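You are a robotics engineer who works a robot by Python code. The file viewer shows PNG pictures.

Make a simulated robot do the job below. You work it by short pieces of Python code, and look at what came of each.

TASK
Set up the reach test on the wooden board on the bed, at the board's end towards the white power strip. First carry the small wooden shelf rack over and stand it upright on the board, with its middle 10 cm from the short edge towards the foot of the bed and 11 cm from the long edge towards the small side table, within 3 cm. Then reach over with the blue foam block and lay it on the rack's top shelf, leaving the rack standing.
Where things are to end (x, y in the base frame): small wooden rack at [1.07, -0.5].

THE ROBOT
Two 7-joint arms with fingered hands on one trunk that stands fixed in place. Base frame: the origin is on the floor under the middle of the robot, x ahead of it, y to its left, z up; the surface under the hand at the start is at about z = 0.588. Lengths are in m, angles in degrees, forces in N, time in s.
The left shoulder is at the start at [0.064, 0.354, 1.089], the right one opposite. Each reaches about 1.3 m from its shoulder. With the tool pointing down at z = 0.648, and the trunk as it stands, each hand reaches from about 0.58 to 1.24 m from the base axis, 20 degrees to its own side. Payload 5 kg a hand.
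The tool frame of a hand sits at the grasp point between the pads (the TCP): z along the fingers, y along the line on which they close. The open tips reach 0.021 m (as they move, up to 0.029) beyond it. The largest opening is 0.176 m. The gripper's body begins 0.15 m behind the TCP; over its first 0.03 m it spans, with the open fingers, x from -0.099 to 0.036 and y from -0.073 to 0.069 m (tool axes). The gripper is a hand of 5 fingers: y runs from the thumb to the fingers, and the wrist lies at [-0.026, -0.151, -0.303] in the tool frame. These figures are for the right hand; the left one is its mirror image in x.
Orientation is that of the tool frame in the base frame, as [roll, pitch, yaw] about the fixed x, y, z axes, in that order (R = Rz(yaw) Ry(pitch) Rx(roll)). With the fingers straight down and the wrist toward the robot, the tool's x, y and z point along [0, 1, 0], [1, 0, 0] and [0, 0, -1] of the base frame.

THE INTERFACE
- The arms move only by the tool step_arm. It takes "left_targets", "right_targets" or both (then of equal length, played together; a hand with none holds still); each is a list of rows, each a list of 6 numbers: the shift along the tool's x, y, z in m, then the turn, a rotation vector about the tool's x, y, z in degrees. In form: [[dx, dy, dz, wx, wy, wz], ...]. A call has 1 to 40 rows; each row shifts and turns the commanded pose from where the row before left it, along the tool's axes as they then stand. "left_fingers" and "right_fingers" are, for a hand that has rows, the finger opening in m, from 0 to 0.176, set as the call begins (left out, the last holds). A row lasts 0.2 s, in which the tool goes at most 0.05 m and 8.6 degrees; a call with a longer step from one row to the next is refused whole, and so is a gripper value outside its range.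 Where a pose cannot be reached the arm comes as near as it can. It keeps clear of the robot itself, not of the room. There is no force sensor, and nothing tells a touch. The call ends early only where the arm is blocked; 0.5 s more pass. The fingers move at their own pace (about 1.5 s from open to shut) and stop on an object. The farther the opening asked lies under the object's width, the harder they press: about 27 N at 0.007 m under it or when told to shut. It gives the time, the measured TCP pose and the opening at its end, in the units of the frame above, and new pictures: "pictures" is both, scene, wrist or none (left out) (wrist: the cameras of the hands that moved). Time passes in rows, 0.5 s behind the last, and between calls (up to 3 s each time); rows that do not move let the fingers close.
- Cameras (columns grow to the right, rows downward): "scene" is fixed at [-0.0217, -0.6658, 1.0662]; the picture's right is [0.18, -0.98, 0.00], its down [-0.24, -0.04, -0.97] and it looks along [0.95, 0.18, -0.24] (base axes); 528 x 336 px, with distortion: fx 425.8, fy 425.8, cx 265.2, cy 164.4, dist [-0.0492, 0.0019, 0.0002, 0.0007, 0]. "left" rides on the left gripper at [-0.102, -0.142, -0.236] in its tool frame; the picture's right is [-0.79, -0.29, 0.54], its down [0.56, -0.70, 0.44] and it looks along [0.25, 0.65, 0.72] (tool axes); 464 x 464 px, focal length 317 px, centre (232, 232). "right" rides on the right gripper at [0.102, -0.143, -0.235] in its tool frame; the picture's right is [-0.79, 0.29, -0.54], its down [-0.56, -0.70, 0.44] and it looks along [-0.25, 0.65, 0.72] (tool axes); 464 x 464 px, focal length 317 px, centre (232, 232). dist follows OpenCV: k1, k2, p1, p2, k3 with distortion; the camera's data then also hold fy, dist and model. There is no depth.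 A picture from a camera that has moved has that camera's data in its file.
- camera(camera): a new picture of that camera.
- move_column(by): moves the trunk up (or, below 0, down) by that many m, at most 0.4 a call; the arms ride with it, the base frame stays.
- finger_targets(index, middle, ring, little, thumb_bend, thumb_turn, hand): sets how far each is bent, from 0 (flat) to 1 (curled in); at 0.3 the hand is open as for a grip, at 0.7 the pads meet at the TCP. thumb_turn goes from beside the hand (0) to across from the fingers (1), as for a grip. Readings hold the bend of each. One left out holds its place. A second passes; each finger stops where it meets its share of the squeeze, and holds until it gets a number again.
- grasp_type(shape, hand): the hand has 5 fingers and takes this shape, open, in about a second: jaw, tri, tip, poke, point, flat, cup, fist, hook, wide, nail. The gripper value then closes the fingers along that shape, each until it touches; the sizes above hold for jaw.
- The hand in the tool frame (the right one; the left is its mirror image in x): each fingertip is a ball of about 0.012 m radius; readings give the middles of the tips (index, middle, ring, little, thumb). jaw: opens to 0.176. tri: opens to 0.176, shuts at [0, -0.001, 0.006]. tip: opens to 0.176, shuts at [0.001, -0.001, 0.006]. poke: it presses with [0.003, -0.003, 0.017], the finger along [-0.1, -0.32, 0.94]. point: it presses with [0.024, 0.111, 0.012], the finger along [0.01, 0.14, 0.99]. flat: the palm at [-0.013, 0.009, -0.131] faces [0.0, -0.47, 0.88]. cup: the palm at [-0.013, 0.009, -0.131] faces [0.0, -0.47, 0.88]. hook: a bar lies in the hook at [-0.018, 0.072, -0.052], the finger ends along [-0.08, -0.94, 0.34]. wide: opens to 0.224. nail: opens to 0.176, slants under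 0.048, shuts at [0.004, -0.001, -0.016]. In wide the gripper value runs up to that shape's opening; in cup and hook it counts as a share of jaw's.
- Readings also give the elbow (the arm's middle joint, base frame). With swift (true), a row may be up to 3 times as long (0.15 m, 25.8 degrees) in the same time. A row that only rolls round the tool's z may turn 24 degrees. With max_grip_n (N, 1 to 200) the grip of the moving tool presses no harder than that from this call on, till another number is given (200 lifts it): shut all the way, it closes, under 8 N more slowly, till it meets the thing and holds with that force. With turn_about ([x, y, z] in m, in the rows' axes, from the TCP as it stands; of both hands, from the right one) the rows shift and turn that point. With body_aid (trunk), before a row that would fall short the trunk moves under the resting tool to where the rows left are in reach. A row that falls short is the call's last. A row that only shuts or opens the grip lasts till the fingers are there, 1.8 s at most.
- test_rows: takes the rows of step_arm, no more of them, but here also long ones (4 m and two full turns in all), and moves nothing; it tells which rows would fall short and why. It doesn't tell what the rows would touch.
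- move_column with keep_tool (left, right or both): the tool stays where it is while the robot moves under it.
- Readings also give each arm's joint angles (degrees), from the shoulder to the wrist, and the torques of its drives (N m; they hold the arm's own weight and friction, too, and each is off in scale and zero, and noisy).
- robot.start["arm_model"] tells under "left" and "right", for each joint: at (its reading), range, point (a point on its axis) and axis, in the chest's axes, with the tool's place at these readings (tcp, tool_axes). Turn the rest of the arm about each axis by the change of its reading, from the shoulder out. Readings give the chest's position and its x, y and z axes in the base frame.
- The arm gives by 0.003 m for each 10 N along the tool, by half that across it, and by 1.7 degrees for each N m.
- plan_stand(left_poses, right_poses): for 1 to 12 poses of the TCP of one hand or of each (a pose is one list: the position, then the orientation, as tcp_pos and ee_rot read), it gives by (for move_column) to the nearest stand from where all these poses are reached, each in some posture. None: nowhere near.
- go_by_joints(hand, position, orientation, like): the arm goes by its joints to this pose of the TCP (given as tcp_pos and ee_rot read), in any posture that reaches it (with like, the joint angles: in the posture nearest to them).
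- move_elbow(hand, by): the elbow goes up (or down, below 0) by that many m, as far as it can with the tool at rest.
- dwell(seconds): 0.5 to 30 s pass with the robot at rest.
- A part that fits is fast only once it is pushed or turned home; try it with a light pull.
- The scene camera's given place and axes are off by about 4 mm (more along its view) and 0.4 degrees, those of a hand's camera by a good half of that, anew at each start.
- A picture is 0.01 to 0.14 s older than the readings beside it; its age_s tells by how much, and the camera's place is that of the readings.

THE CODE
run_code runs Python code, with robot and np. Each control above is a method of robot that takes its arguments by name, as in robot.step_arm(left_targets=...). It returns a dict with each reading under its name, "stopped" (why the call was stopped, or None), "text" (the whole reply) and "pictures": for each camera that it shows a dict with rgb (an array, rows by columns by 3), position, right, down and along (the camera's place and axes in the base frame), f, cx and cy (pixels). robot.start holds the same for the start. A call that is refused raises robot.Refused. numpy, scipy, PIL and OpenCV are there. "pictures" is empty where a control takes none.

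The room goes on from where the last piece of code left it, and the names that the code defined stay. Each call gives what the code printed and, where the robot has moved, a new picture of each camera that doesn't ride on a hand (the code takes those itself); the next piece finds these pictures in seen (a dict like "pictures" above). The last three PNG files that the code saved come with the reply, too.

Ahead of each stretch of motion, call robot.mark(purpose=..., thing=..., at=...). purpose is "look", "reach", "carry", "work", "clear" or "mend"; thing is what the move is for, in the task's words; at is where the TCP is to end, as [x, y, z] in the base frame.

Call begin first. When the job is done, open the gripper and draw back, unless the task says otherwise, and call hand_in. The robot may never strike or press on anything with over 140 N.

Request:
begin()

```text
The code runs in /workdir/runs/start0.
clock: 0.0
left_tcp_pos: [0.7559, -0.1051, 0.9278]
left_ee_rot: [-180.0, 0.0, 90.0]
left_grip_width: 0.1752
left_shape: jaw
left_bend: [0.3, 0.3, 0.3, 0.3, 0.3, 0.97]
left_fingertips: [[-0.0114, 0.0996, 0.0056], [0.0184, 0.1003, 0.0067], [0.0489, 0.1012, 0.0001], [0.0753, 0.0982, -0.032], [0.0006, -0.1007, 0.0038]]
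left_joint angles: [85.6, -2.1, -56.2, 96.4, 33.4, -116.7, 66.8]
left_joint torques: [52.51, -6.07, 30.17, 13.64, -5.04, 2.73, -0.03]
left_elbow: [0.5516, 0.3052, 0.9826]
right_tcp_pos: [0.6082, -0.6963, 1.0191]
right_ee_rot: [-179.9, -0.1, 89.9]
right_grip_width: 0.1758
right_shape: jaw
right_bend: [0.3, 0.3, 0.3, 0.3, 0.3, 0.97]
right_fingertips: [[0.011, 0.0998, 0.0062], [-0.0195, 0.0995, 0.0066], [-0.0478, 0.1009, 0.0001], [-0.0754, 0.0983, -0.031], [-0.0005, -0.1006, 0.0042]]
right_joint angles: [21.5, 147.0, -28.1, 115.2, -28.0, 28.1, 164.5]
right_joint torques: [41.09, 50.61, 21.77, -30.88, 0.95, -4.23, 0.14]
right_elbow: [0.0159, -0.6422, 1.4945]
trunk travel left (down, up): [-0.25, 0.551]
chest position: [0.06, -0.0005, 1.0917]
chest axes: [[0.9816, -0.0002, -0.1908], [0.0002, 1.0, 0.0001], [0.1908, -0.0001, 0.9816]]
at 0 s; pictures: scene
```

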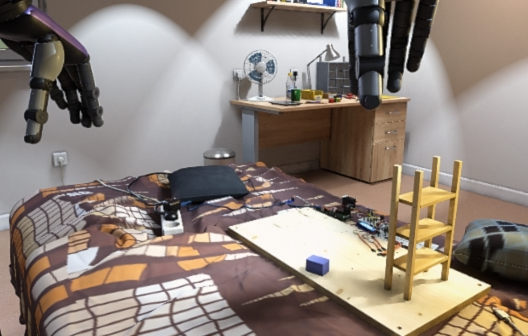

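```python
import numpy as np, cv2, json
from PIL import Image
print(robot.start.keys())
print(robot.start['arm_model'])
pics={}
for c in ['scene','left','right']:
    r=robot.camera(camera=c)
    p=r['pictures'][c]
    pics[c]=p
    print(c,{k:v for k,v in p.items() if k!='rgb'})
    im=Image.fromarray(p['rgb'])
    im.resize((im.width*3 if c=='scene' else im.width*2,im.height*3 if c=='scene' else im.height*2),Image.LANCZOS).save(f'{c}0.png')
```

```text
dict_keys(['stopped', 'text', 'clock', 'left_tcp_pos', 'left_ee_rot', 'left_grip_width', 'left_shape', 'left_bend', 'left_fingertips', 'left_joint angles', 'left_joint torques', 'left_elbow', 'right_tcp_pos', 'right_ee_rot', 'right_grip_width', 'right_shape', 'right_bend', 'right_fingertips', 'right_joint angles', 'right_joint torques', 'right_elbow', 'trunk travel left (down, up)', 'chest position', 'chest axes', 'pictures', 'arm_model'])
{'left': {'at': [85.63, -2.1, -56.18, 96.35, 33.39, -116.7, 66.82], 'range': [[-66.0, 170.0], [-23.0, 147.0], [-147.0, 147.0], [2.0, 144.0], [-164.0, 164.0], [-115.0, 115.0], [-172.0, 172.0]], 'point': [[0.0045, 0.2685, -0.0017], [0.0045, 0.3542, -0.0017], [0.1538, 0.3487, -0.011], [0.5025, 0.3054, -0.0121], [0.5233, 0.1796, 0.0706], [0.49, -0.0777, 0.2463], [0.5313, -0.0777, 0.2101]], 'axis': [[0.0, -1.0, 0.0001], [0.0619, 0.0001, 0.9981], [-0.9974, 0.0366, 0.0618], [-0.0718, -0.5562, -0.8279], [0.1063, 0.8211, -0.5608], [-0.6057, -0.3939, -0.6914], [-0.7523, 0.0002, 0.6588]], 'slides': [False, False, False, False, False, False, False], 'tcp': [0.6993, -0.104, -0.0191], 'tool_axes': [[-0.0001, 1.0, -0.0004], [0.9789, 0.0001, 0.2043], [0.2043, -0.0003, -0.9789]]}, 'right': {'at': [21.52, 147.01, -28.09, 115.16, -27.95, 28.06, 164.54], 'range': [[-66.0, 170.0], [-23.0, 147.0], [-147.0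, 147.0], [2.0, 144.0], [-164.0, 164.0], [-115.0, 115.0], [-172.0, 172.0]], 'point': [[0.0044, -0.2683, -0.0017], [0.0044, -0.3541, -0.0017], [-0.0433, -0.4356, 0.1145], [-0.1212, -0.6404, 0.3892], [0.0244, -0.6832, 0.381], [0.326, -0.7227, 0.3056], [0.3673, -0.7227, 0.2693]], 'axis': [[0.0, -1.0, 0.0001], [-0.9249, 0.0, -0.3802], [-0.3189, -0.5445, 0.7758], [0.2528, 0.74, 0.6233], [0.9624, -0.126, -0.2408], [0.1766, 0.9634, 0.2018], [0.752, 0.0002, -0.6591]], 'slides': [False, False, False, False, False, False, False], 'tcp': [0.5353, -0.6963, 0.04], 'tool_axes': [[0.0009, 1.0, 0.0013], [0.979, -0.0011, 0.2039], [0.2039, 0.0011, -0.979]]}}
scene {'position': array([-0.0217, -0.6658,  1.0662]), 'right': array([ 0.183 , -0.9831,  0.    ]), 'down': array([-0.236 , -0.0439, -0.9708]), 'along': array([ 0.9544,  0.1777, -0.24  ]), 'f': 425.8, 'cx': 265.2, 'cy': 164.4, 'fy': 425.8, 'dist': array([-0.0492,  0.0019,  0.0002,  0.0007,  0.    ]), 'model': 'radial', 'age_s': 0.051}
left {'position': array([ 0.6148, -0.208 ,  1.1633]), 'right': array([-0.2877, -0.7917, -0.5388]), 'down': array([-0.7025,  0.5569, -0.4431]), 'along': array([ 0.6508,  0.2511, -0.7164]), 'f': 316.7, 'cx': 232.0, 'cy': 232.0, 'age_s': 0.031}
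right {'position': array([ 0.4657, -0.5939,  1.2551]), 'right': array([ 0.2864, -0.7921,  0.539 ]), 'down': array([-0.7038, -0.5557, -0.4425]), 'along': array([ 0.65  , -0.2527, -0.7167]), 'f': 316.7, 'cx': 232.0, 'cy': 232.0, 'age_s': 0.023}
at 0 s; pictures: scene0.png, left0.png, right0.png
```

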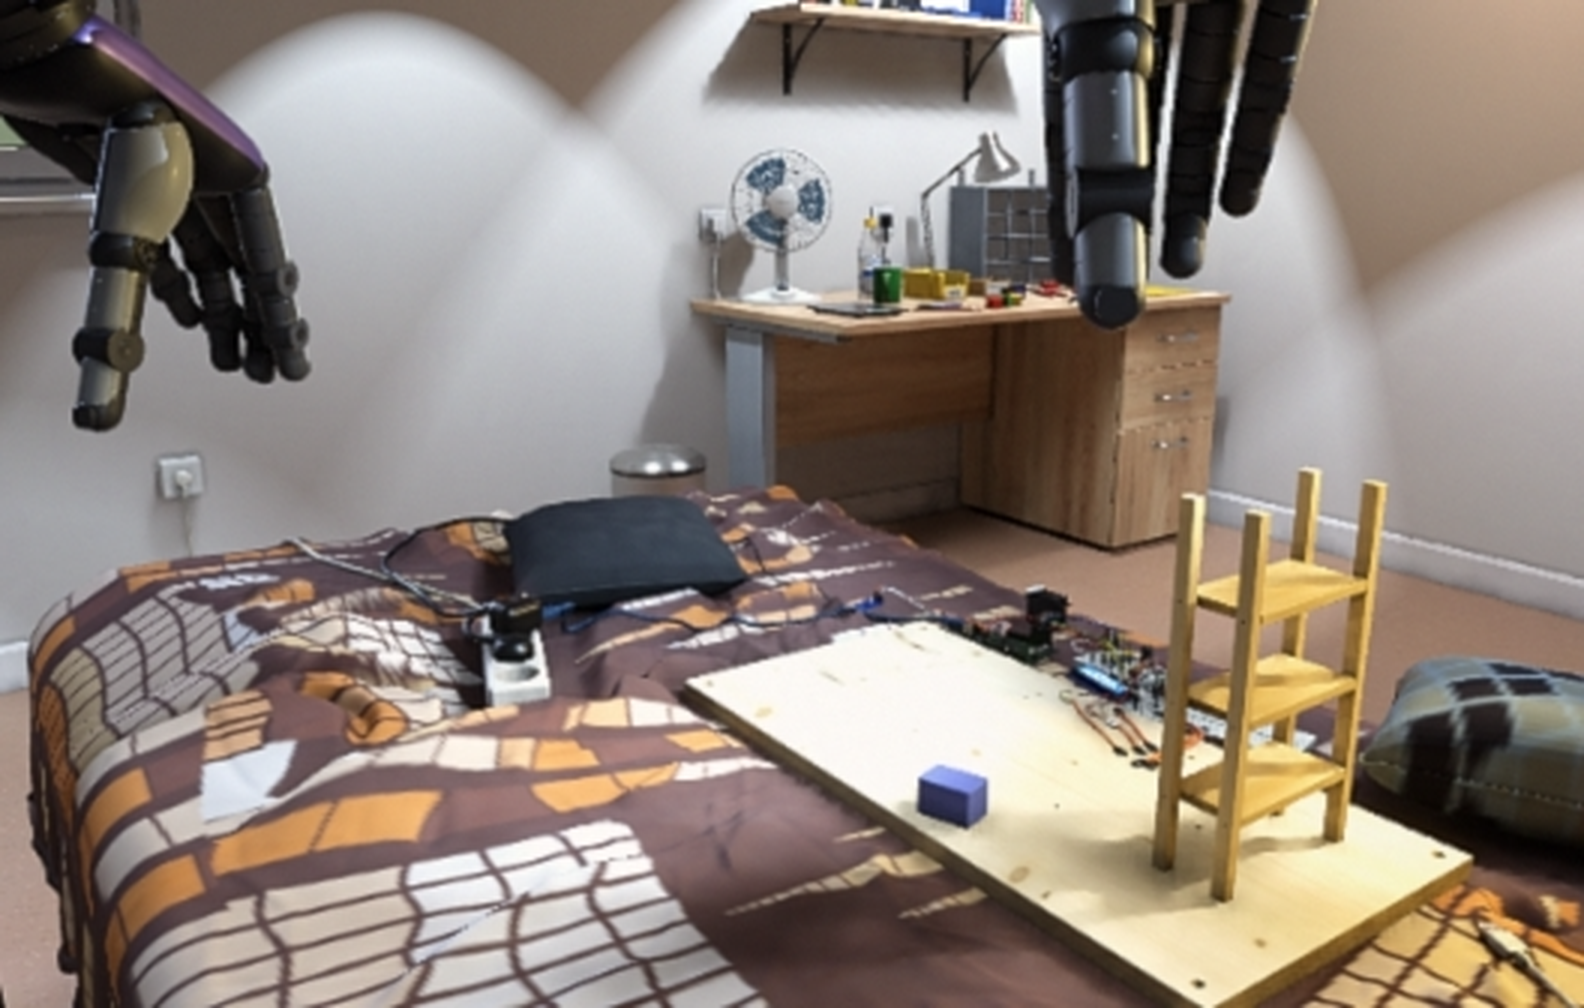

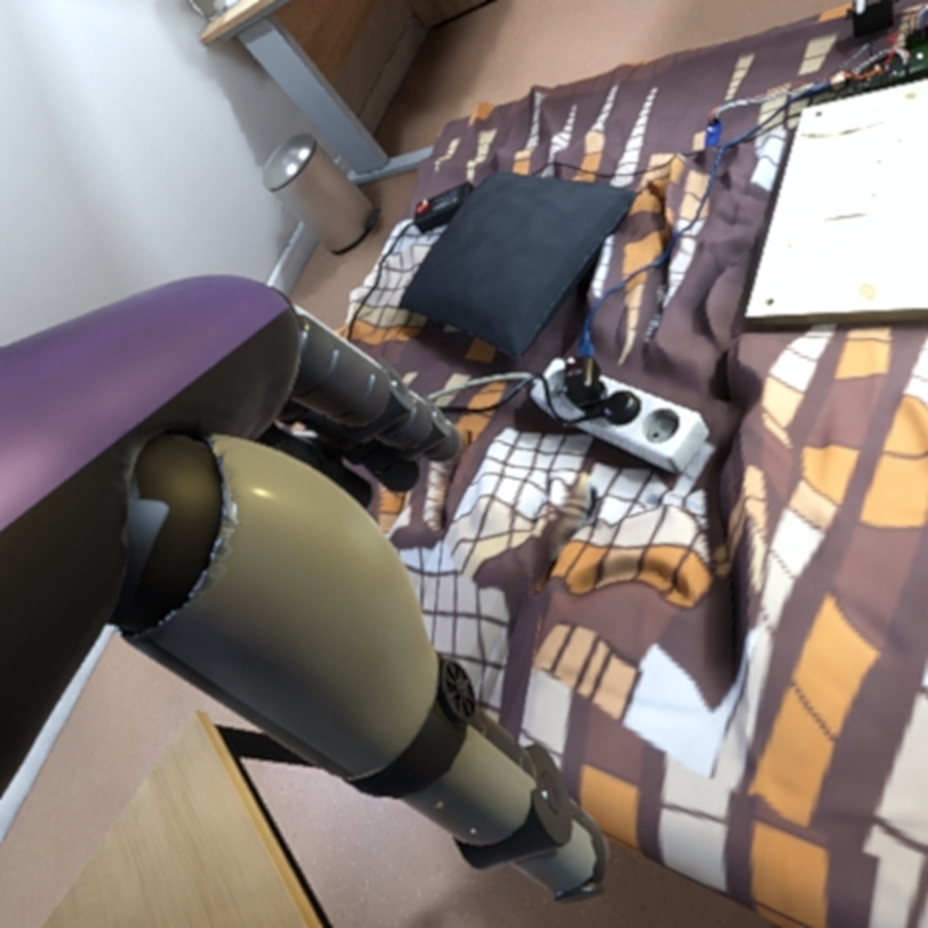

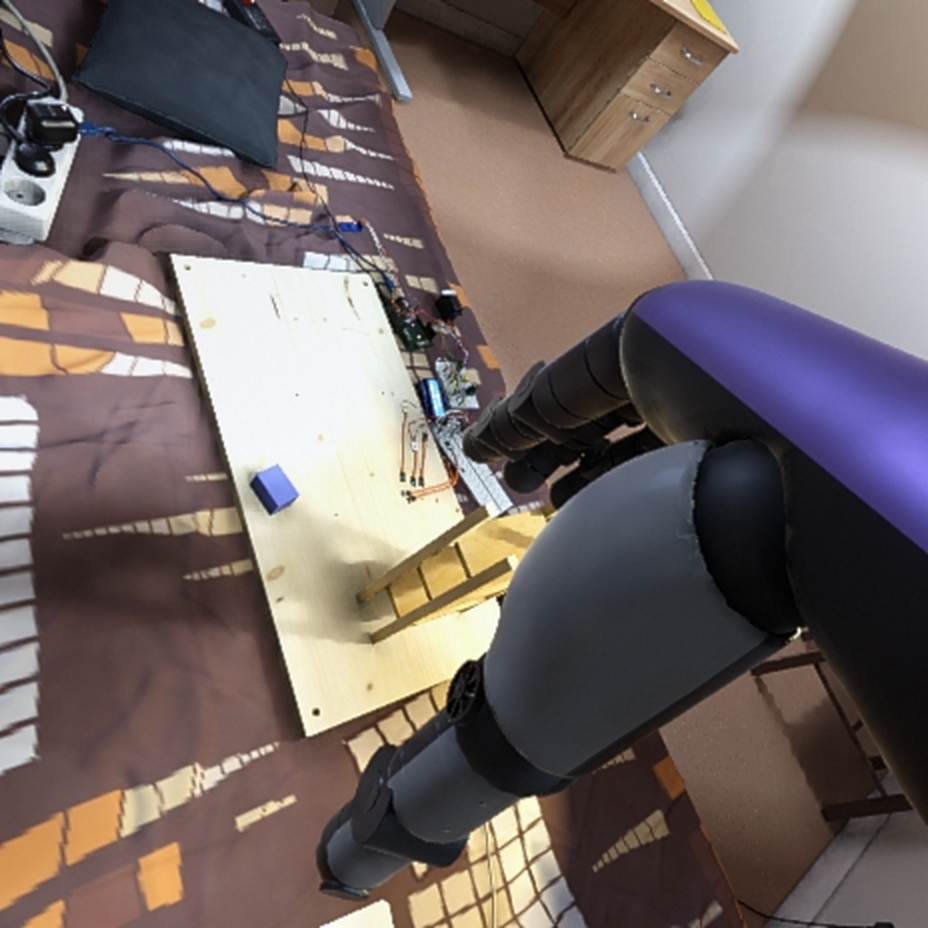

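```python
from scipy.spatial.transform import Rotation as Rot
from PIL import ImageDraw
def ray(p,u,v):
    x=(u-p['cx'])/p['f']; y=(v-p['cy'])/p.get('fy',p['f'])
    if 'dist' in p and p['dist'] is not None:
        K=np.array([[p['f'],0,p['cx']],[0,p.get('fy',p['f']),p['cy']],[0,0,1]])
        x,y=cv2.undistortPoints(np.array([[[u,v]]],float),K,np.array(p['dist'],float))[0,0]
    d=x*np.array(p['right'])+y*np.array(p['down'])+np.array(p['along'])
    return np.array(p['position'],float),d/np.linalg.norm(d)
def proj(p,X):
    d=np.array(X,float)-p['position']
    c=np.array([d@p['right'],d@p['down'],d@p['along']])
    K=np.array([[p['f'],0,p['cx']],[0,p.get('fy',p['f']),p['cy']],[0,0,1]])
    dist=np.array(p['dist'],float) if 'dist' in p else np.zeros(5)
    return cv2.projectPoints(c[None],np.zeros(3),np.zeros(3),K,dist)[0][0,0]
def onz(p,u,v,z):
    o,d=ray(p,u,v); return o+d*(z-o[2])/d[2]
def tri(*obs):
    A=np.zeros((3,3));b=np.zeros(3);rs=[]
    for p,u,v in obs:
        o,d=ray(p,u,v);M=np.eye(3)-np.outer(d,d);A+=M;b+=M@o;rs.append((o,M))
    X=np.linalg.solve(A,b)
    return X,[round(float(np.linalg.norm(M@(X-o))),4) for o,M in rs]
def crop(p,box,s,name,pts=None,grid=10):
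    im=Image.fromarray(p['rgb']).crop(box)
    im=im.resize((im.width*s,im.height*s),Image.BICUBIC)
    d=ImageDraw.Draw(im)
    x0,y0,x1,y1=box
    for x in range((x0//grid+1)*grid,x1,grid):
        X=(x-x0+.5)*s; d.line([(X,0),(X,8)],fill='red'); d.text((X+2,8),str(x),fill='red')
    for y in range((y0//grid+1)*grid,y1,grid):
        Y=(y-y0+.5)*s; d.line([(0,Y),(8,Y)],fill='red'); d.text((10,Y-5),str(y),fill='red')
    if pts is not None:
        for P in pts:
            u,v=proj(p,P); X=(u-x0+.5)*s;Y=(v-y0+.5)*s
            d.ellipse([X-3,Y-3,X+3,Y+3],outline='red')
    im.save(name)
crop(pics['scene'],(360,140,500,336),6,'a.png')
crop(pics['right'],(110,210,290,380),6,'b.png')
crop(pics['scene'],(215,190,375,300),7,'c.png')
```

```text
at 0 s; pictures: a.png, b.png, c.png
```

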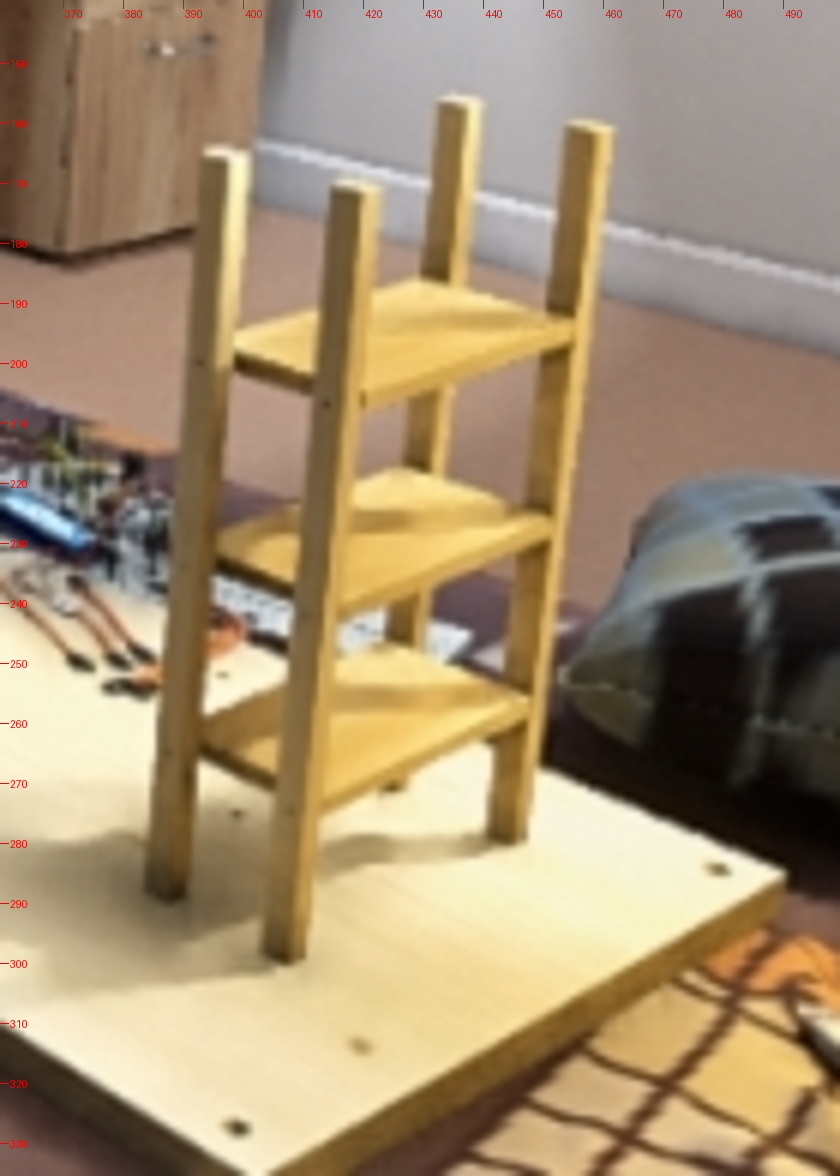

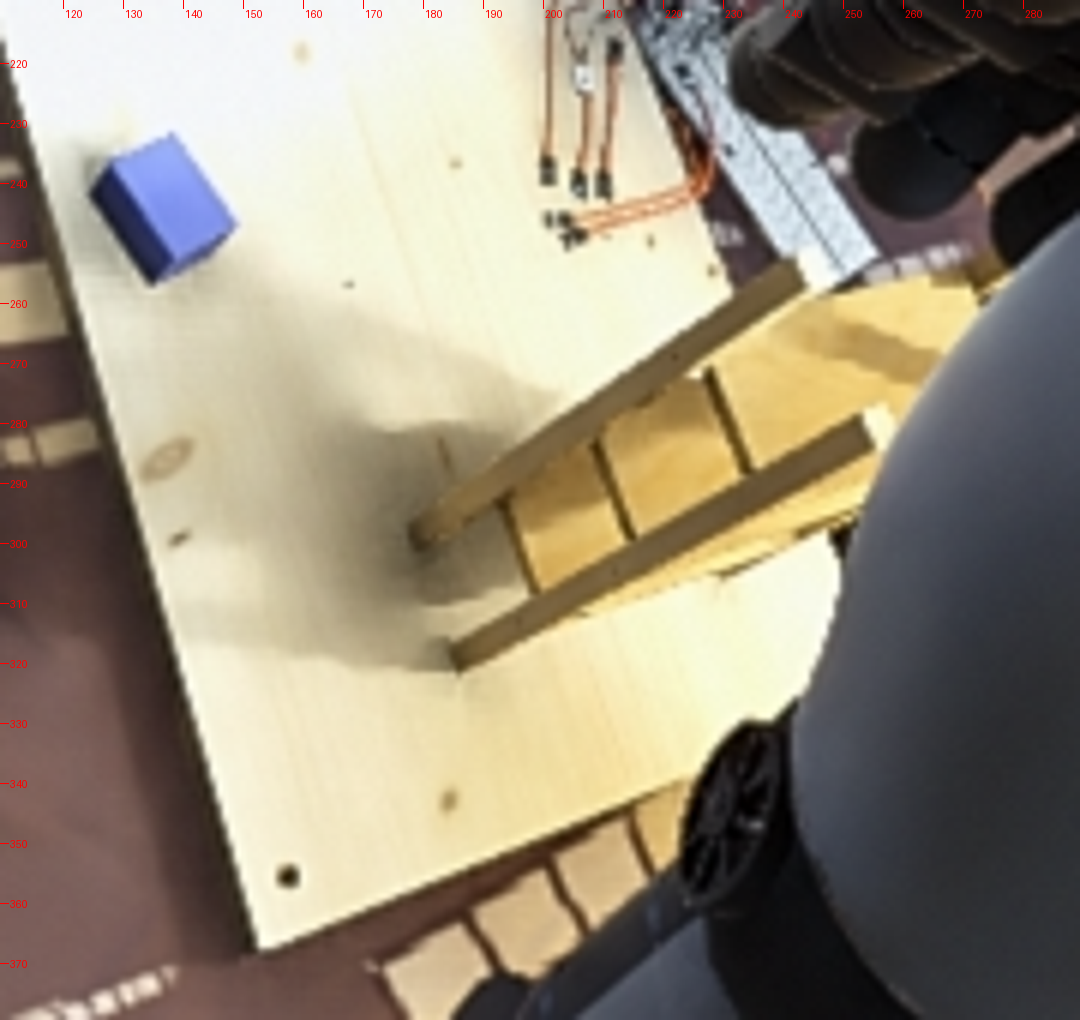

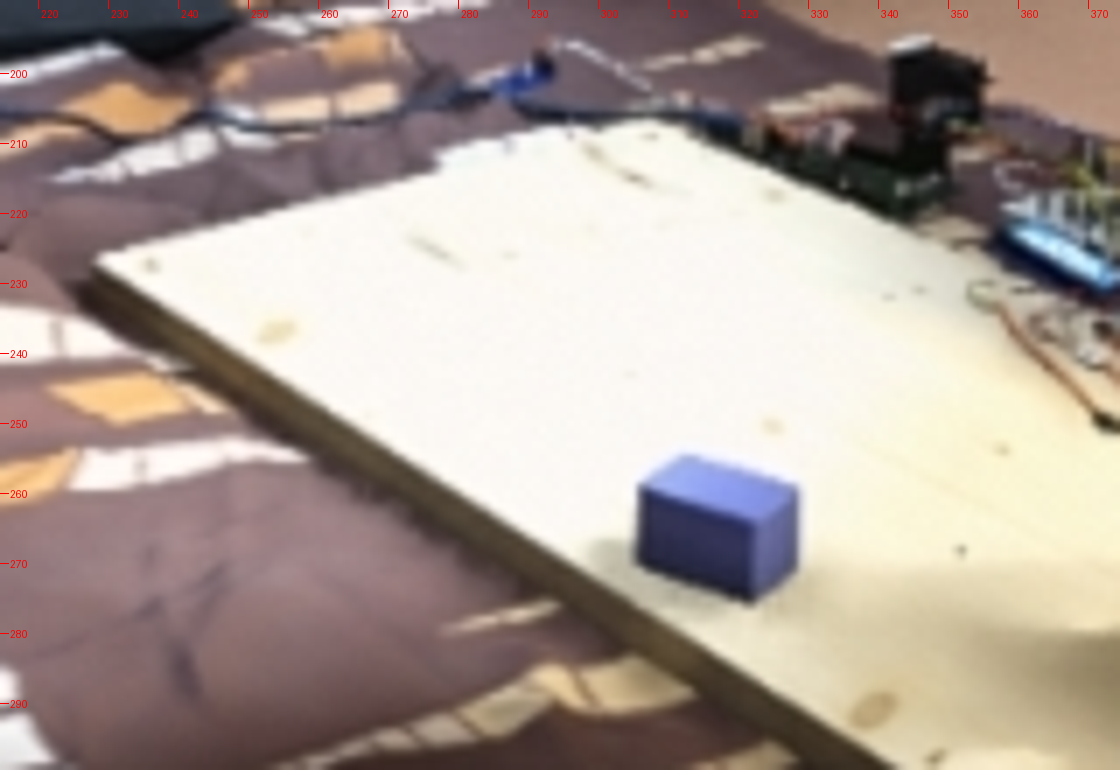

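```python
np.set_printoptions(precision=4,suppress=True)
S,Rr,L=pics['scene'],pics['right'],pics['left']
def A(x,y): return (S,360+x/6-.5,140+y/6-.5)
def B(x,y): return (Rr,110+x/6-.5,210+y/6-.5)
def C(x,y): return (S,215+x/7-.5,190+y/7-.5)
def R2(x,y): return (Rr,x/2-.5,y/2-.5)
def L2(x,y): return (L,x/2-.5,y/2-.5)
pts={
'hole near':[A(237,1127),B(288,876)],
'knot near':[A(360,1046),B(449,800)],
'speck':[C(961,550),B(349,284)],
'knot big':[C(873,709),B(167,459)],
'knot mid':[C(773,426),B(302,52)],
'hole farleft':[C(151,264),R2(188,268),L2(770,302)],
'knot far':[C(277,331),R2(208,323),L2(868,291)],
'corner farleft':[C(95,259),R2(170,254),L2(747,318)],
'hole farright':[C(650,136),R2(366,284),L2(819,114)],
'post1 top':[A(226,151),B(816,268)],
'post2 top':[A(355,185),B(880,420)],
'post1 foot':[A(166,895),B(420,535)],
'post2 foot':[A(284,958),B(455,655)],
'blk a':[C(640,485),B(107,160)],
'blk b':[C(686,455),B(172,133)],
'blk c':[C(798,487),B(237,225)],
'blk d':[C(755,520),B(172,260)],
'blk d low':[C(753,602),B(154,285)],
'blk a low':[C(637,563),B(90,192)],
}
T={}
for k,v in pts.items():
    T[k],e=tri(*v); print(k,T[k],e)
```

```text
hole near [ 0.6621 -0.7763  0.6085] [0.0022, 0.0022]
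knot near [ 0.7106 -0.8187  0.6088] [0.0021, 0.0021]
speck [ 0.8671 -0.6966  0.6116] [0.0014, 0.0014]
knot big [ 0.7667 -0.6704  0.6099] [0.0016, 0.0016]
knot mid [ 0.9488 -0.6327  0.6116] [0.0012, 0.0012]
hole farleft [ 1.0567 -0.3826  0.6105] [0.0004, 0.002, 0.0021]
knot far [ 1.0011 -0.4455  0.611 ] [0.0005, 0.0022, 0.0026]
corner farleft [ 1.0582 -0.3575  0.6099] [0.001, 0.0016, 0.001]
hole farright [ 1.2405 -0.565   0.6108] [0.0005, 0.0029, 0.0024]
post1 top [ 0.7897 -0.7673  0.8725] [0.0015, 0.0015]
post2 top [ 0.7598 -0.8017  0.8706] [0.002, 0.002]
post1 foot [ 0.7922 -0.7671  0.6095] [0.002, 0.002]
post2 foot [ 0.759  -0.8007  0.6083] [0.0035, 0.0035]
blk a [ 0.8395 -0.5947  0.6391] [0.0021, 0.0021]
blk b [ 0.8641 -0.6077  0.6388] [0.0016, 0.0016]
blk c [ 0.8448 -0.6449  0.6402] [0.001, 0.001]
blk d [ 0.8176 -0.6324  0.6413] [0.0015, 0.0015]
blk d low [ 0.8219 -0.6331  0.6114] [0.001, 0.001]
blk a low [ 0.8408 -0.5953  0.6114] [0.0011, 0.0011]
at 0 s; pictures: none, as the robot has not moved
```

```python
zb=0.610
for k,(a) in {'p1f':A(166,893),'p2f':A(284,957),'p3f':A(507,838),'p4f':A(392,787),'cornerR':A(787,875),'cnear':B(258,950),'cfr':R2(371,274),'cfl':R2(170,254)}.items():
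    print(k,onz(*a,zb))
for k,(a) in {'p1':A(226,151),'p2':A(355,185),'p3':A(590,125),'p4':A(460,99)}.items():
    print(k,onz(*a,0.8715))
crop(pics['scene'],(380,150,470,230),12,'a.png')
crop(pics['right'],(165,240,285,330),9,'b.png')
crop(pics['scene'],(375,225,465,305),12,'c.png')
```

```text
p1f [ 0.7938 -0.7691  0.61  ]
p2f [ 0.7586 -0.8039  0.61  ]
p3f [ 0.8531 -0.8934  0.61  ]
p4f [ 0.8861 -0.8591  0.61  ]
cornerR [ 0.8414 -0.9852  0.61  ]
cnear [ 0.6368 -0.7748  0.61  ]
cfr [ 1.263  -0.5624  0.61  ]
cfl [ 1.0563 -0.3569  0.61  ]
p1 [ 0.7966 -0.7696  0.8715]
p2 [ 0.7595 -0.8034  0.8715]
p3 [ 0.8566 -0.8944  0.8715]
p4 [ 0.8898 -0.859   0.8715]
at 0 s; pictures: a.png, b.png, c.png
```

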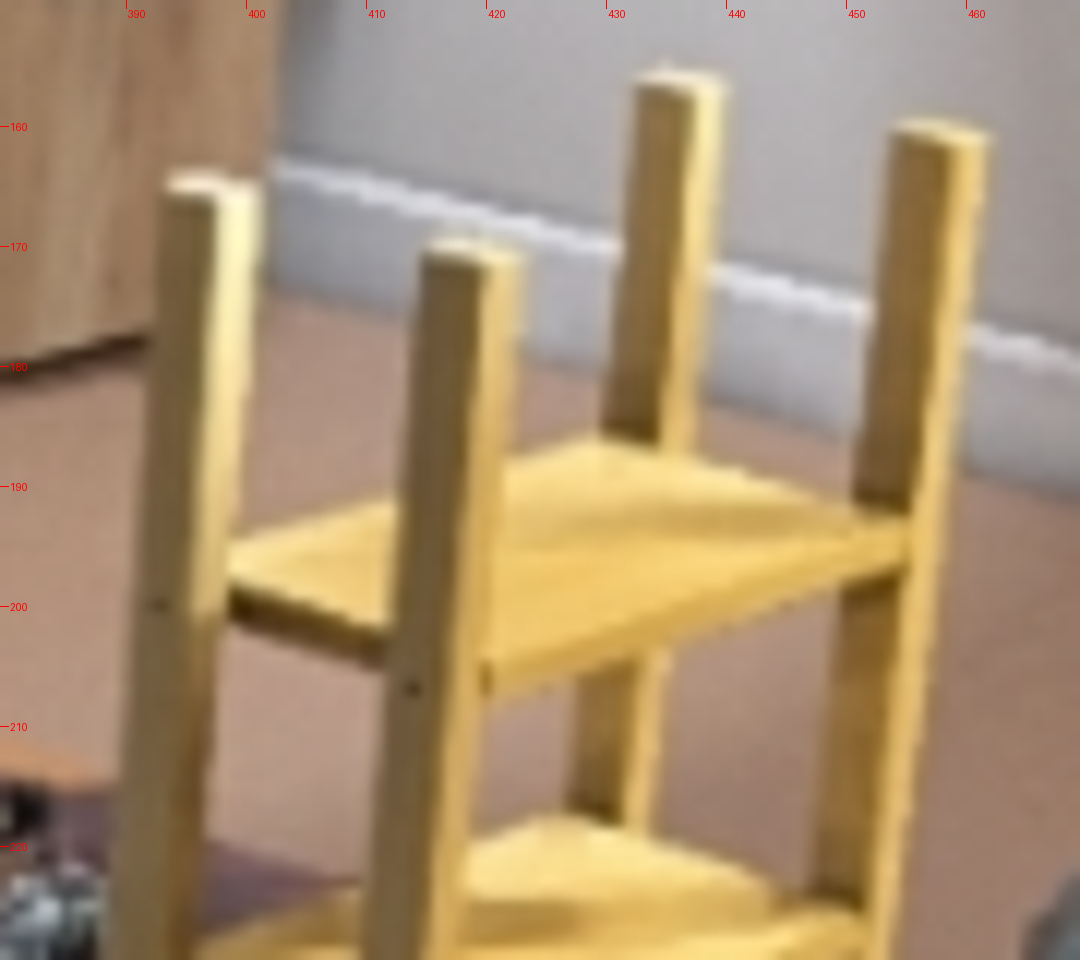

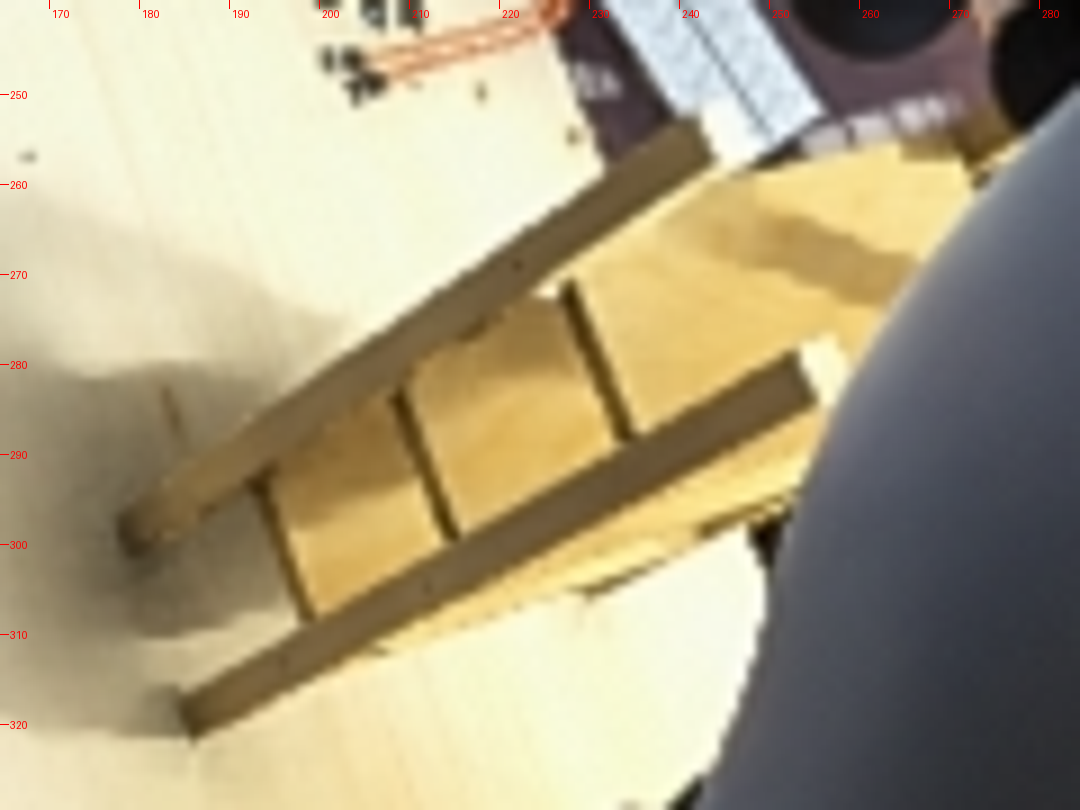

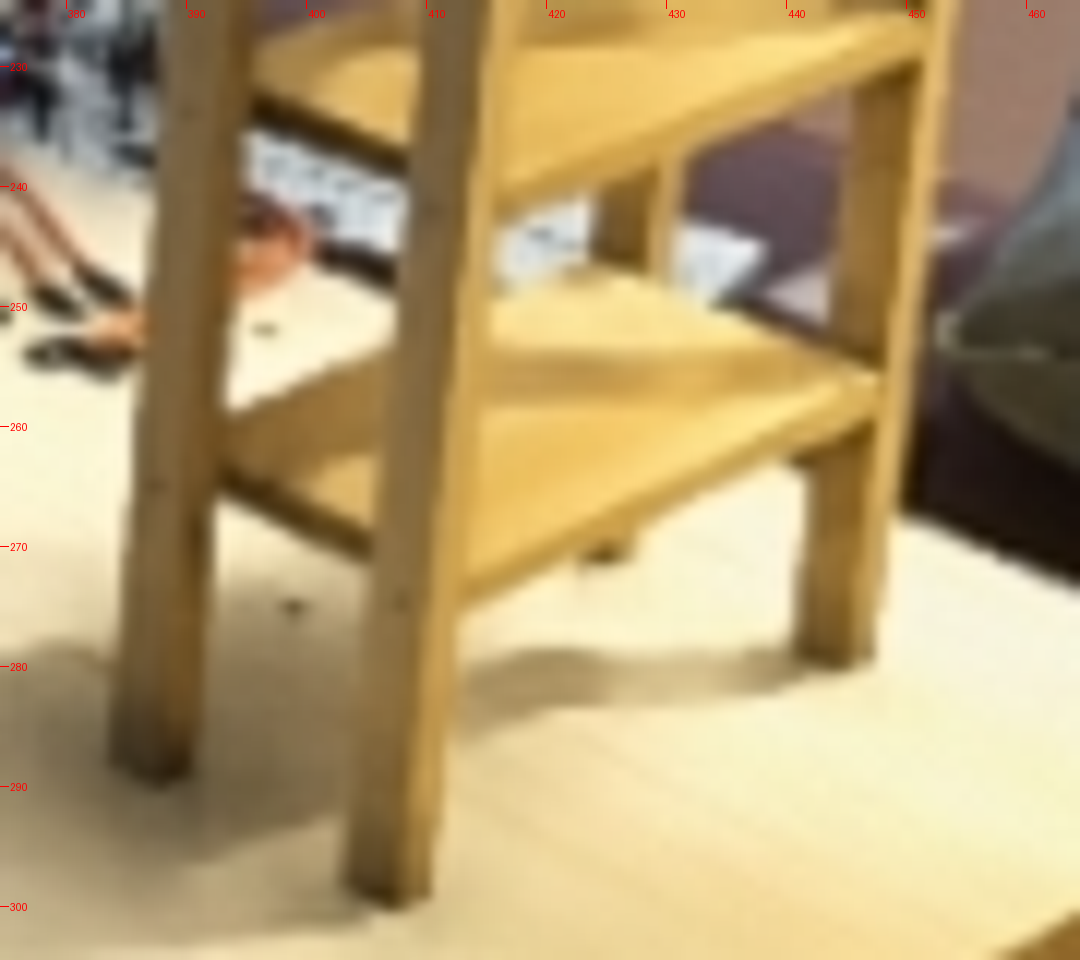

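```python
def box_edges(c,ax,half):
    E=[];sg=[(-1,-1),(1,-1),(1,1),(-1,1)]
    P=lambda a,b,cc: np.array(c)+ax[0]*half[0]*a+ax[1]*half[1]*b+ax[2]*half[2]*cc
    for i in range(4):
        a,b=sg[i];a2,b2=sg[(i+1)%4]
        E+= [(P(a,b,-1),P(a2,b2,-1)),(P(a,b,1),P(a2,b2,1)),(P(a,b,-1),P(a,b,1))]
    return E
def rack_edges(cx,cy,ang,z0=0.610,a=0.0655,b=0.0245,w=0.0055,H=0.262,sh=(0.052,0.125,0.198),t=0.003):
    u=np.array([np.cos(np.radians(ang)),np.sin(np.radians(ang)),0]);v=np.array([-u[1],u[0],0]);k=np.array([0,0,1.])
    c=np.array([cx,cy,z0]);E=[]
    for i in(-1,1):
        for j in(-1,1): E+=box_edges(c+u*a*i+v*b*j+k*H/2,(u,v,k),(w,w,H/2))
    for s in sh: E+=box_edges(c+k*s,(u,v,k),(a-w,b+w,t))
    return E
def overlay(p,box,s,name,E,pts=()):
    im=Image.fromarray(p['rgb']).crop(box); im=im.resize((im.width*s,im.height*s),Image.BICUBIC)
    d=ImageDraw.Draw(im);f=lambda P:tuple((proj(p,P)-np.array(box[:2])+.5)*s)
    for a,b in E: d.line([f(a),f(b)],fill=(255,0,0))
    for P in pts:
        X,Y=f(P); d.ellipse([X-3,Y-3,X+3,Y+3],outline='lime')
    im.save(name)
# nails on the posts give shelf heights
print(tri((S,380+160/12-.5,150+605/12-.5),(Rr,165+517/9-.5,240+264/9-.5)))
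print(tri((S,375+188/12-.5,225+108/12-.5),(Rr,165+372/9-.5,240+370/9-.5)))
print(tri((S,375+400/12-.5,225+602/12-.5),(Rr,165+282/9-.5,240+663/9-.5)))
E=rack_edges(0.8235,-0.831,-43.5)
overlay(S,(370,145,480,310),7,'a.png',E)
overlay(Rr,(165,240,285,330),9,'b.png',E)

def Rof(rpy): return Rot.from_euler('xyz',rpy,degrees=True)
def rows_from(p0,R0,poses):
    rows=[];p=np.array(p0,float);R=R0
    for q,Q in poses:
        rows.append(list(R.inv().apply(np.array(q)-p))+list((R.inv()*Q).as_rotvec(degrees=True)))
        p=np.array(q,float);R=Q
    return [[float(x) for x in r] for r in rows]
st=robot.start
p0=np.array(st['right_tcp_pos']);R0=Rof(st['right_ee_rot'])
Rg=Rof([180,0,136.5])
print(Rg.as_matrix())
poses=[([0.8235,-0.831,0.94],Rg),([0.8235,-0.831,0.805],Rg),([0.8235,-0.831,0.86],Rg),([1.067,-0.502,0.86],Rg),([1.067,-0.502,0.805],Rg),([1.067,-0.502,0.94],Rg)]
print(robot.test_rows(right_targets=rows_from(p0,R0,poses))['text'])
```

```text
(array([ 0.7882, -0.764 ,  0.8027]), [0.0016, 0.0016])
(array([ 0.7929, -0.766 ,  0.7316]), [0.0, 0.0])
(array([ 0.756 , -0.7986,  0.6634]), [0.0024, 0.0024])
[[-0.7254  0.6884  0.    ]
 [ 0.6884  0.7254  0.    ]
 [ 0.      0.     -1.    ]]
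right hand would fall short: row 4, 5, 6 (row 4: joint 1, 2 at its end (1 is at the shoulder); short by 0.047 m and 0.0 degrees; no clear posture reaches the last pose from here; it does with the tool turned by [0.0, -15.0, 0.0] degrees about the base axes; with body_aid the robot looks for a place from which the rows are in reach)
right fingertips at the last pose, as now bent (base frame): [[1.127, -0.422, 0.936], [1.148, -0.442, 0.935], [1.17, -0.461, 0.942], [1.187, -0.482, 0.974], [0.996, -0.575, 0.938]]
at 0 s; pictures: scene, a.png, b.png
```

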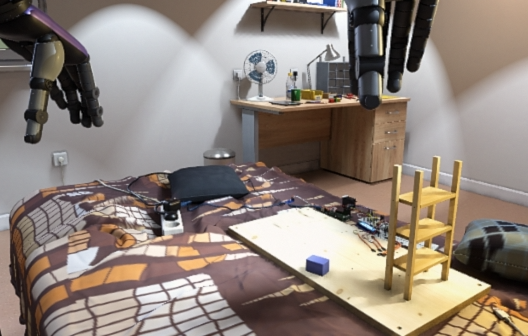

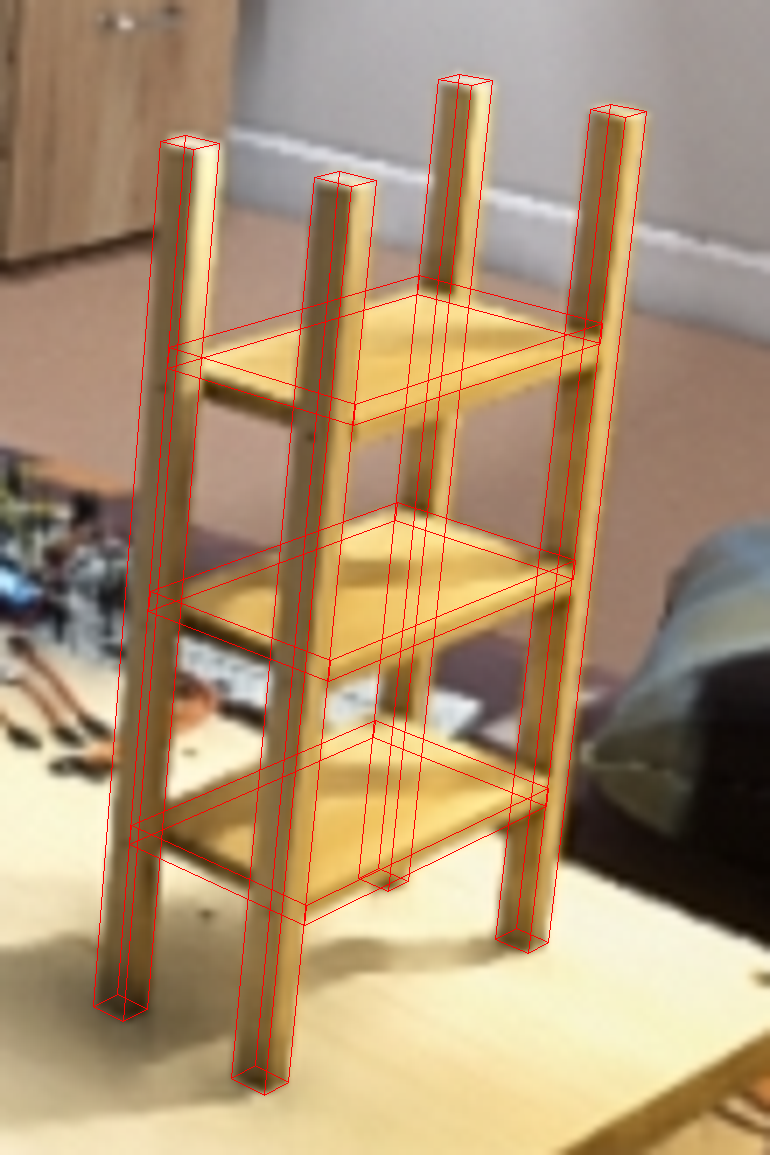

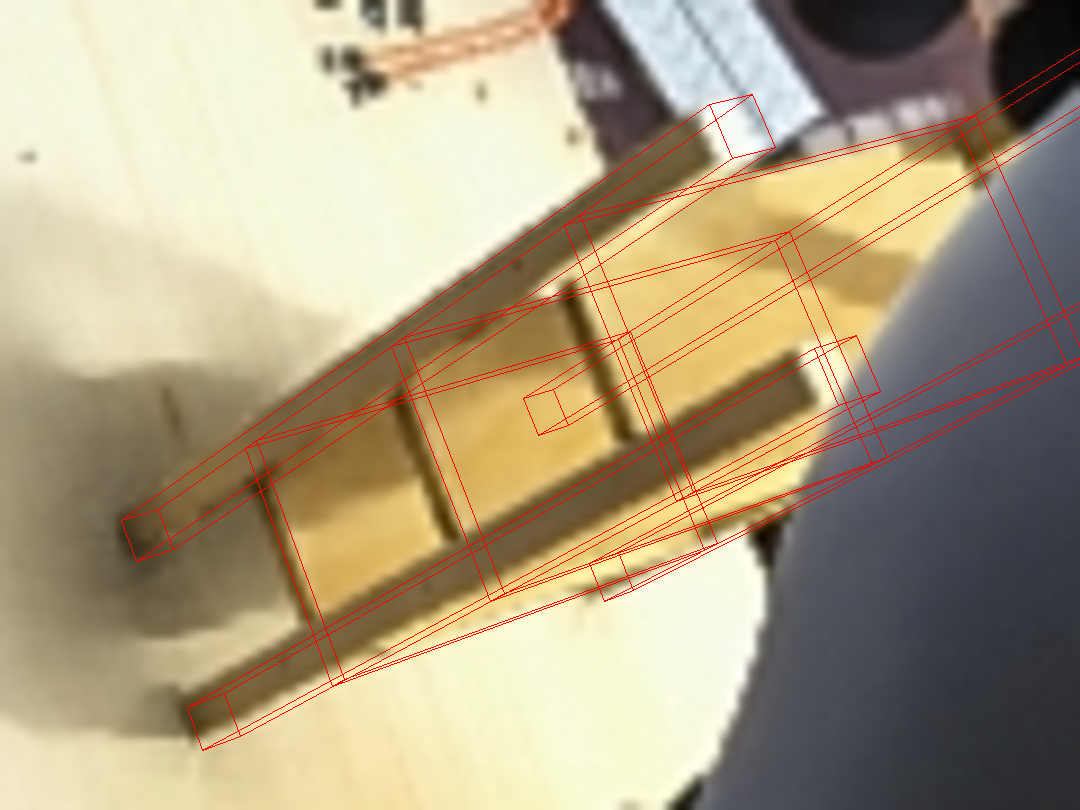

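```python
def P6(p,yaw): return [float(p[0]),float(p[1]),float(p[2]),180.,0.,float(yaw)]
for yaw in [136.5,125,115,105,90]:
    try:
        r=robot.plan_stand(right_poses=[P6([0.8235,-0.831,0.93],136.5),P6([0.8235,-0.831,0.80],136.5),P6([1.067,-0.502,0.80],yaw),P6([1.067,-0.502,0.93],yaw),P6([0.8415,-0.62,0.63],150)])
        print(yaw,r['text'])
    except Exception as e: print(yaw,e)
for yaw in [125,115,105,90,75]:
    Q=Rof([180,0,yaw])
    poses=[([0.8235,-0.831,0.94],Rg),([0.8235,-0.831,0.805],Rg),([0.8235,-0.831,0.86],Rg),([1.067,-0.502,0.86],Q),([1.067,-0.502,0.805],Q),([1.067,-0.502,0.93],Q)]
    print(yaw,robot.test_rows(right_targets=rows_from(p0,R0,poses))['text'].split('\n')[0])
```

```text
136.5 by: None
125 by: None
115 by: None
105 by: None
90 by: None
125 right hand would fall short: row 5, 6 (row 5: joint 1, 2 at its end (1 is at the shoulder); short by 0.028 m and 0.0 degrees; another posture of the arm reaches the last pose; with body_aid the robot looks for a place from which the rows are in reach)
115 every row is in reach
105 every row is in reach
90 right hand would fall short: row 4, 5, 6 (row 4: joint 2, 7 at its end (1 is at the shoulder); short by 0.069 m and 8.0 degrees; another posture of the arm reaches the last pose; with body_aid the robot looks for a place from which the rows are in reach)
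75 right hand would fall short: row 4, 5, 6 (row 4: joint 2, 7 at its end (1 is at the shoulder); short by 0.124 m and 19.0 degrees; another posture of the arm reaches the last pose; with body_aid the robot looks for a place from which the rows are in reach)
at 0 s; pictures: scene
```

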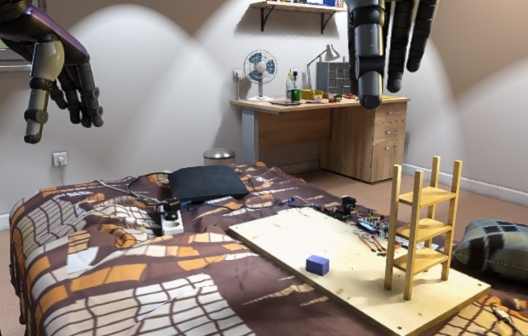

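```python
from scipy.optimize import least_squares
AM=robot.start['arm_model']['right']
q_at=np.array(AM['at']);rng=np.array(AM['range']);PT=np.array(AM['point']);AX=np.array(AM['axis']);AX/=np.linalg.norm(AX,axis=1)[:,None]
cp=np.array(st['chest position']);cR=np.array(st['chest axes']).T
def fk(q,cp=cp,cR=cR):
    R=np.eye(3);t=np.zeros(3);js=[]
    for i in range(7):
        js.append(cp+cR@(R@PT[i]+t))
        Ri=Rot.from_rotvec(AX[i]*np.radians(q[i]-q_at[i])).as_matrix()
        t=t+R@(PT[i]-Ri@PT[i]);R=R@Ri
    return cp+cR@(R@np.array(AM['tcp'])+t),cR@R@np.array(AM['tool_axes']).T,js
p,Rm,js=fk(q_at);print(p,Rm,np.array(js))
def ik(p,R,q0,w=0.0):
    def f(q):
        a,b,_=fk(q);return np.r_[(a-p)*100,Rot.from_matrix(b@R.as_matrix().T).as_rotvec()*30,w*(q-q0)]
    s=least_squares(f,np.clip(q0,rng[:,0]+.01,rng[:,1]-.01),bounds=(rng[:,0],rng[:,1]),max_nfev=100)
    return s.x,np.linalg.norm(s.fun[:6])
rs=np.random.default_rng(0)
for name,p,yaw in [('rack',[0.8235,-0.831,0.80],136.5),('place136',[1.067,-0.502,0.80],136.5),('place112',[1.067,-0.502,0.80],112),('place90',[1.067,-0.502,0.80],90),('blk150',[0.8415,-0.62,0.63],150),('blk60',[0.8415,-0.62,0.63],60)]:
    print(name)
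    sol=[]
    for i in range(14):
        q0=q_at if i==0 else rs.uniform(rng[:,0],rng[:,1])
        q,e=ik(np.array(p),Rof([180,0,yaw]),q0,0.0005)
        if e<0.1 or i==0: print('  ',i,q.round(0),round(e,2),fk(q)[2][3].round(2))
```

```text
[ 0.5929 -0.6969  1.0288] [[ 0.0013  0.9999  0.0134]
 [ 1.     -0.0013  0.0012]
 [ 0.0012  0.0134 -0.9999]] [[ 0.0639 -0.2688  1.0892]
 [ 0.0639 -0.3546  1.0892]
 [ 0.0393 -0.4361  1.2123]
 [ 0.0152 -0.6409  1.4968]
 [ 0.1565 -0.6837  1.461 ]
 [ 0.4382 -0.7233  1.3294]
 [ 0.4718 -0.7233  1.2859]]
rack
   0 [-48. 128.  15.  48.  -1.  64.  92.] 0.0 [ 0.35 -0.74  1.22]
   1 [ 128.   58. -147.   48.  -19.   66.  100.] 0.0 [ 0.33 -0.77  1.19]
   2 [ 128.   32.  147.   49. -124.  -75. -109.] 0.0 [ 0.45 -0.63  1.25]
   3 [ 115.   21.  116.   49.  -87.  -91. -113.] 0.0 [ 0.51 -0.57  1.19]
   4 [-62. 117.  57.  48. -37.  69. 107.] 0.0 [ 0.31 -0.78  1.15]
   5 [  72.   37.   21.   48. -144.  110.  107.] 0.0 [ 0.42 -0.66  0.93]
   7 [ -48.  141.  -17.   49. -144.  -69. -103.] 0.0 [ 0.41 -0.68  1.26]
   8 [ -49.  142.  -19.   49. -141.  -69. -104.] 0.0 [ 0.41 -0.67  1.26]
   10 [ 71.  53. -17.  49.  77. -96. -64.] 0.0 [ 0.35 -0.75  0.97]
   11 [-47. 129.  11.  48.   2.  64.  91.] 0.0 [ 0.35 -0.74  1.23]
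   12 [102.  65. -92.  48. -55.  75. 112.] 0.0 [ 0.31 -0.79  1.1 ]
   13 [  70.   49.   -6.   48. -113.  100.  115.] 0.0 [ 0.37 -0.73  0.95]
place136
   0 [-66. 147.  51.  41. -27.  52. 122.] 2.38 [ 0.49 -0.6   1.17]
   2 [ 98.   8.  72.  19. 143.  83. 106.] 0.0 [ 0.55 -0.46  1.08]
   4 [ 92.  20. -19.  20.  53. -81. -59.] 0.0 [ 0.54 -0.51  1.05]
   5 [ 91.  17.  -3.  20.  39. -83. -61.] 0.0 [ 0.54 -0.5   1.05]
   6 [ 109.   22. -147.   19.   -2.   65.  113.] 0.0 [ 0.53 -0.52  1.13]
   7 [ 99.   8.  80.  19. 136.  82. 105.] 0.0 [ 0.55 -0.46  1.09]
   13 [108.  10. 136.  19.  79.  73. 102.] 0.0 [ 0.55 -0.47  1.13]
place112
   0 [-62. 147.  47.  50. -42.  41. 157.] 0.0 [ 0.48 -0.6   1.2 ]
   1 [-62. 147.  47.  50. -42.  41. 157.] 0.0 [ 0.48 -0.6   1.2 ]
   2 [  77.   11.   11.   50. -164.   87.  145.] 0.0 [ 0.53 -0.46  0.93]
   3 [-66. 145.  57.  50. 126. -44. -19.] 0.0 [ 0.48 -0.62  1.17]
   4 [-66. 145.  57.  50. -54.  44. 161.] 0.0 [ 0.48 -0.62  1.17]
   5 [ 96.  38. -77.  50. -91.  59. 167.] 0.0 [ 0.48 -0.63  1.07]
   6 [112.  -7. 116.  50. -80. -64. -72.] 0.0 [ 0.56 -0.33  1.17]
   9 [ 93.  37. -70.  50.  83. -62. -13.] 0.0 [ 0.48 -0.63  1.05]
   10 [118.  -2. 135.  50.  83.  55. 108.] 0.0 [ 0.55 -0.36  1.22]
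   11 [ 106.   38. -101.   50.  107.  -51.  -14.] 0.0 [ 0.48 -0.63  1.12]
place90
   0 [-56. 147.  33.  57. -35.  30. 172.] 5.31 [ 0.47 -0.61  1.23]
   2 [  86.   36.  -57.   60. -124.   69. -162.] 0.0 [ 0.48 -0.63  1.  ]
   3 [ 112.   38. -112.   60.  -90.   47. -155.] 0.0 [ 0.47 -0.64  1.16]
   4 [ 109.   39. -106.   60.   86.  -50.   25.] 0.0 [ 0.47 -0.64  1.14]
   5 [100. -17.  88.  60. 118.  65. 132.] 0.0 [ 0.55 -0.24  1.09]
   6 [ 116.   37. -121.   60.   97.  -44.   25.] 0.0 [ 0.47 -0.63  1.18]
   7 [-58. 147.  44.  60. 110. -37.  22.] 0.0 [ 0.48 -0.61  1.22]
   8 [113. -15. 115.  60. -83. -52. -53.] 0.0 [ 0.55 -0.26  1.18]
   11 [ 117.   36. -124.   60.   99.  -42.   24.] 0.0 [ 0.47 -0.62  1.19]
   12 [125.  -4. 147.  60.  65.  35. 131.] 0.0 [ 0.53 -0.34  1.27]
   13 [ 111.   39. -110.   60.  -91.   48. -155.] 0.0 [ 0.47 -0.64  1.15]
blk150
   0 [-59. 132.  25.  66.  -4.  47.  86.] 0.0 [ 0.4  -0.71  1.18]
   1 [ 75.  -0.  69.  66. 156. 113.  71.] 0.0 [ 0.52 -0.39  0.89]
   2 [  53.   23.   17.   66.   43. -107.  -73.] 0.0 [ 0.4  -0.56  0.78]
   4 [ 69.  57. -56.  66. -75.  70. 117.] 0.0 [ 0.33 -0.76  0.95]
   5 [ 55.  48. -25.  66.  84. -83. -62.] 0.0 [ 0.33 -0.71  0.87]
   8 [112.   7. 133.  66.  89.  79.  49.] 0.0 [ 0.55 -0.44  1.16]
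   9 [118.  14. 146.  66.  75.  69.  51.] 0.0 [ 0.53 -0.49  1.2 ]
   10 [105.   2. 120.  66. 102.  87.  50.] 0.0 [ 0.56 -0.41  1.12]
   11 [ 63.  55. -45.  66. -82.  74. 118.] 0.0 [ 0.33 -0.75  0.92]
   12 [-66. 126.  43.  66. 158. -49. -83.] 0.0 [ 0.37 -0.74  1.14]
   13 [ 52.  39.  -7.  66.  70. -93. -64.] 0.0 [ 0.35 -0.66  0.82]
blk60
   0 [-44. 147.   6.  98.  56. -27. 117.] 0.0 [ 0.43 -0.62  1.3 ]
   1 [  72.   64.  -71.   98. -138.   70. -109.] 0.0 [ 0.29 -0.79  0.98]
   2 [ 39.   8.  17.  98.  -8. -92.   8.] 0.0 [ 0.34 -0.44  0.68]
   4 [ 81.  64. -83.  98.  44. -67.  74.] 0.0 [ 0.3  -0.79  1.01]
   5 [ 39.  42. -16.  98.  22. -87.  44.] 0.0 [ 0.28 -0.68  0.78]
   6 [ 37.  32.  -5.  98.  14. -90.  34.] 0.0 [ 0.29 -0.62  0.73]
   9 [ 53. -15.  45.  98. 150.  82. 160.] 0.0 [ 0.42 -0.25  0.75]
   10 [ 44.  -3.  29.  98. -18. -89.  -5.] 0.0 [ 0.37 -0.34  0.69]
   12 [ 121.   57. -139.   98. -126.   50.  -89.] 0.0 [ 0.35 -0.76  1.17]
   13 [  92.   64.  -97.   98. -133.   64. -102.] 0.0 [ 0.31 -0.79  1.05]
at 0 s; pictures: none, as the robot has not moved
```

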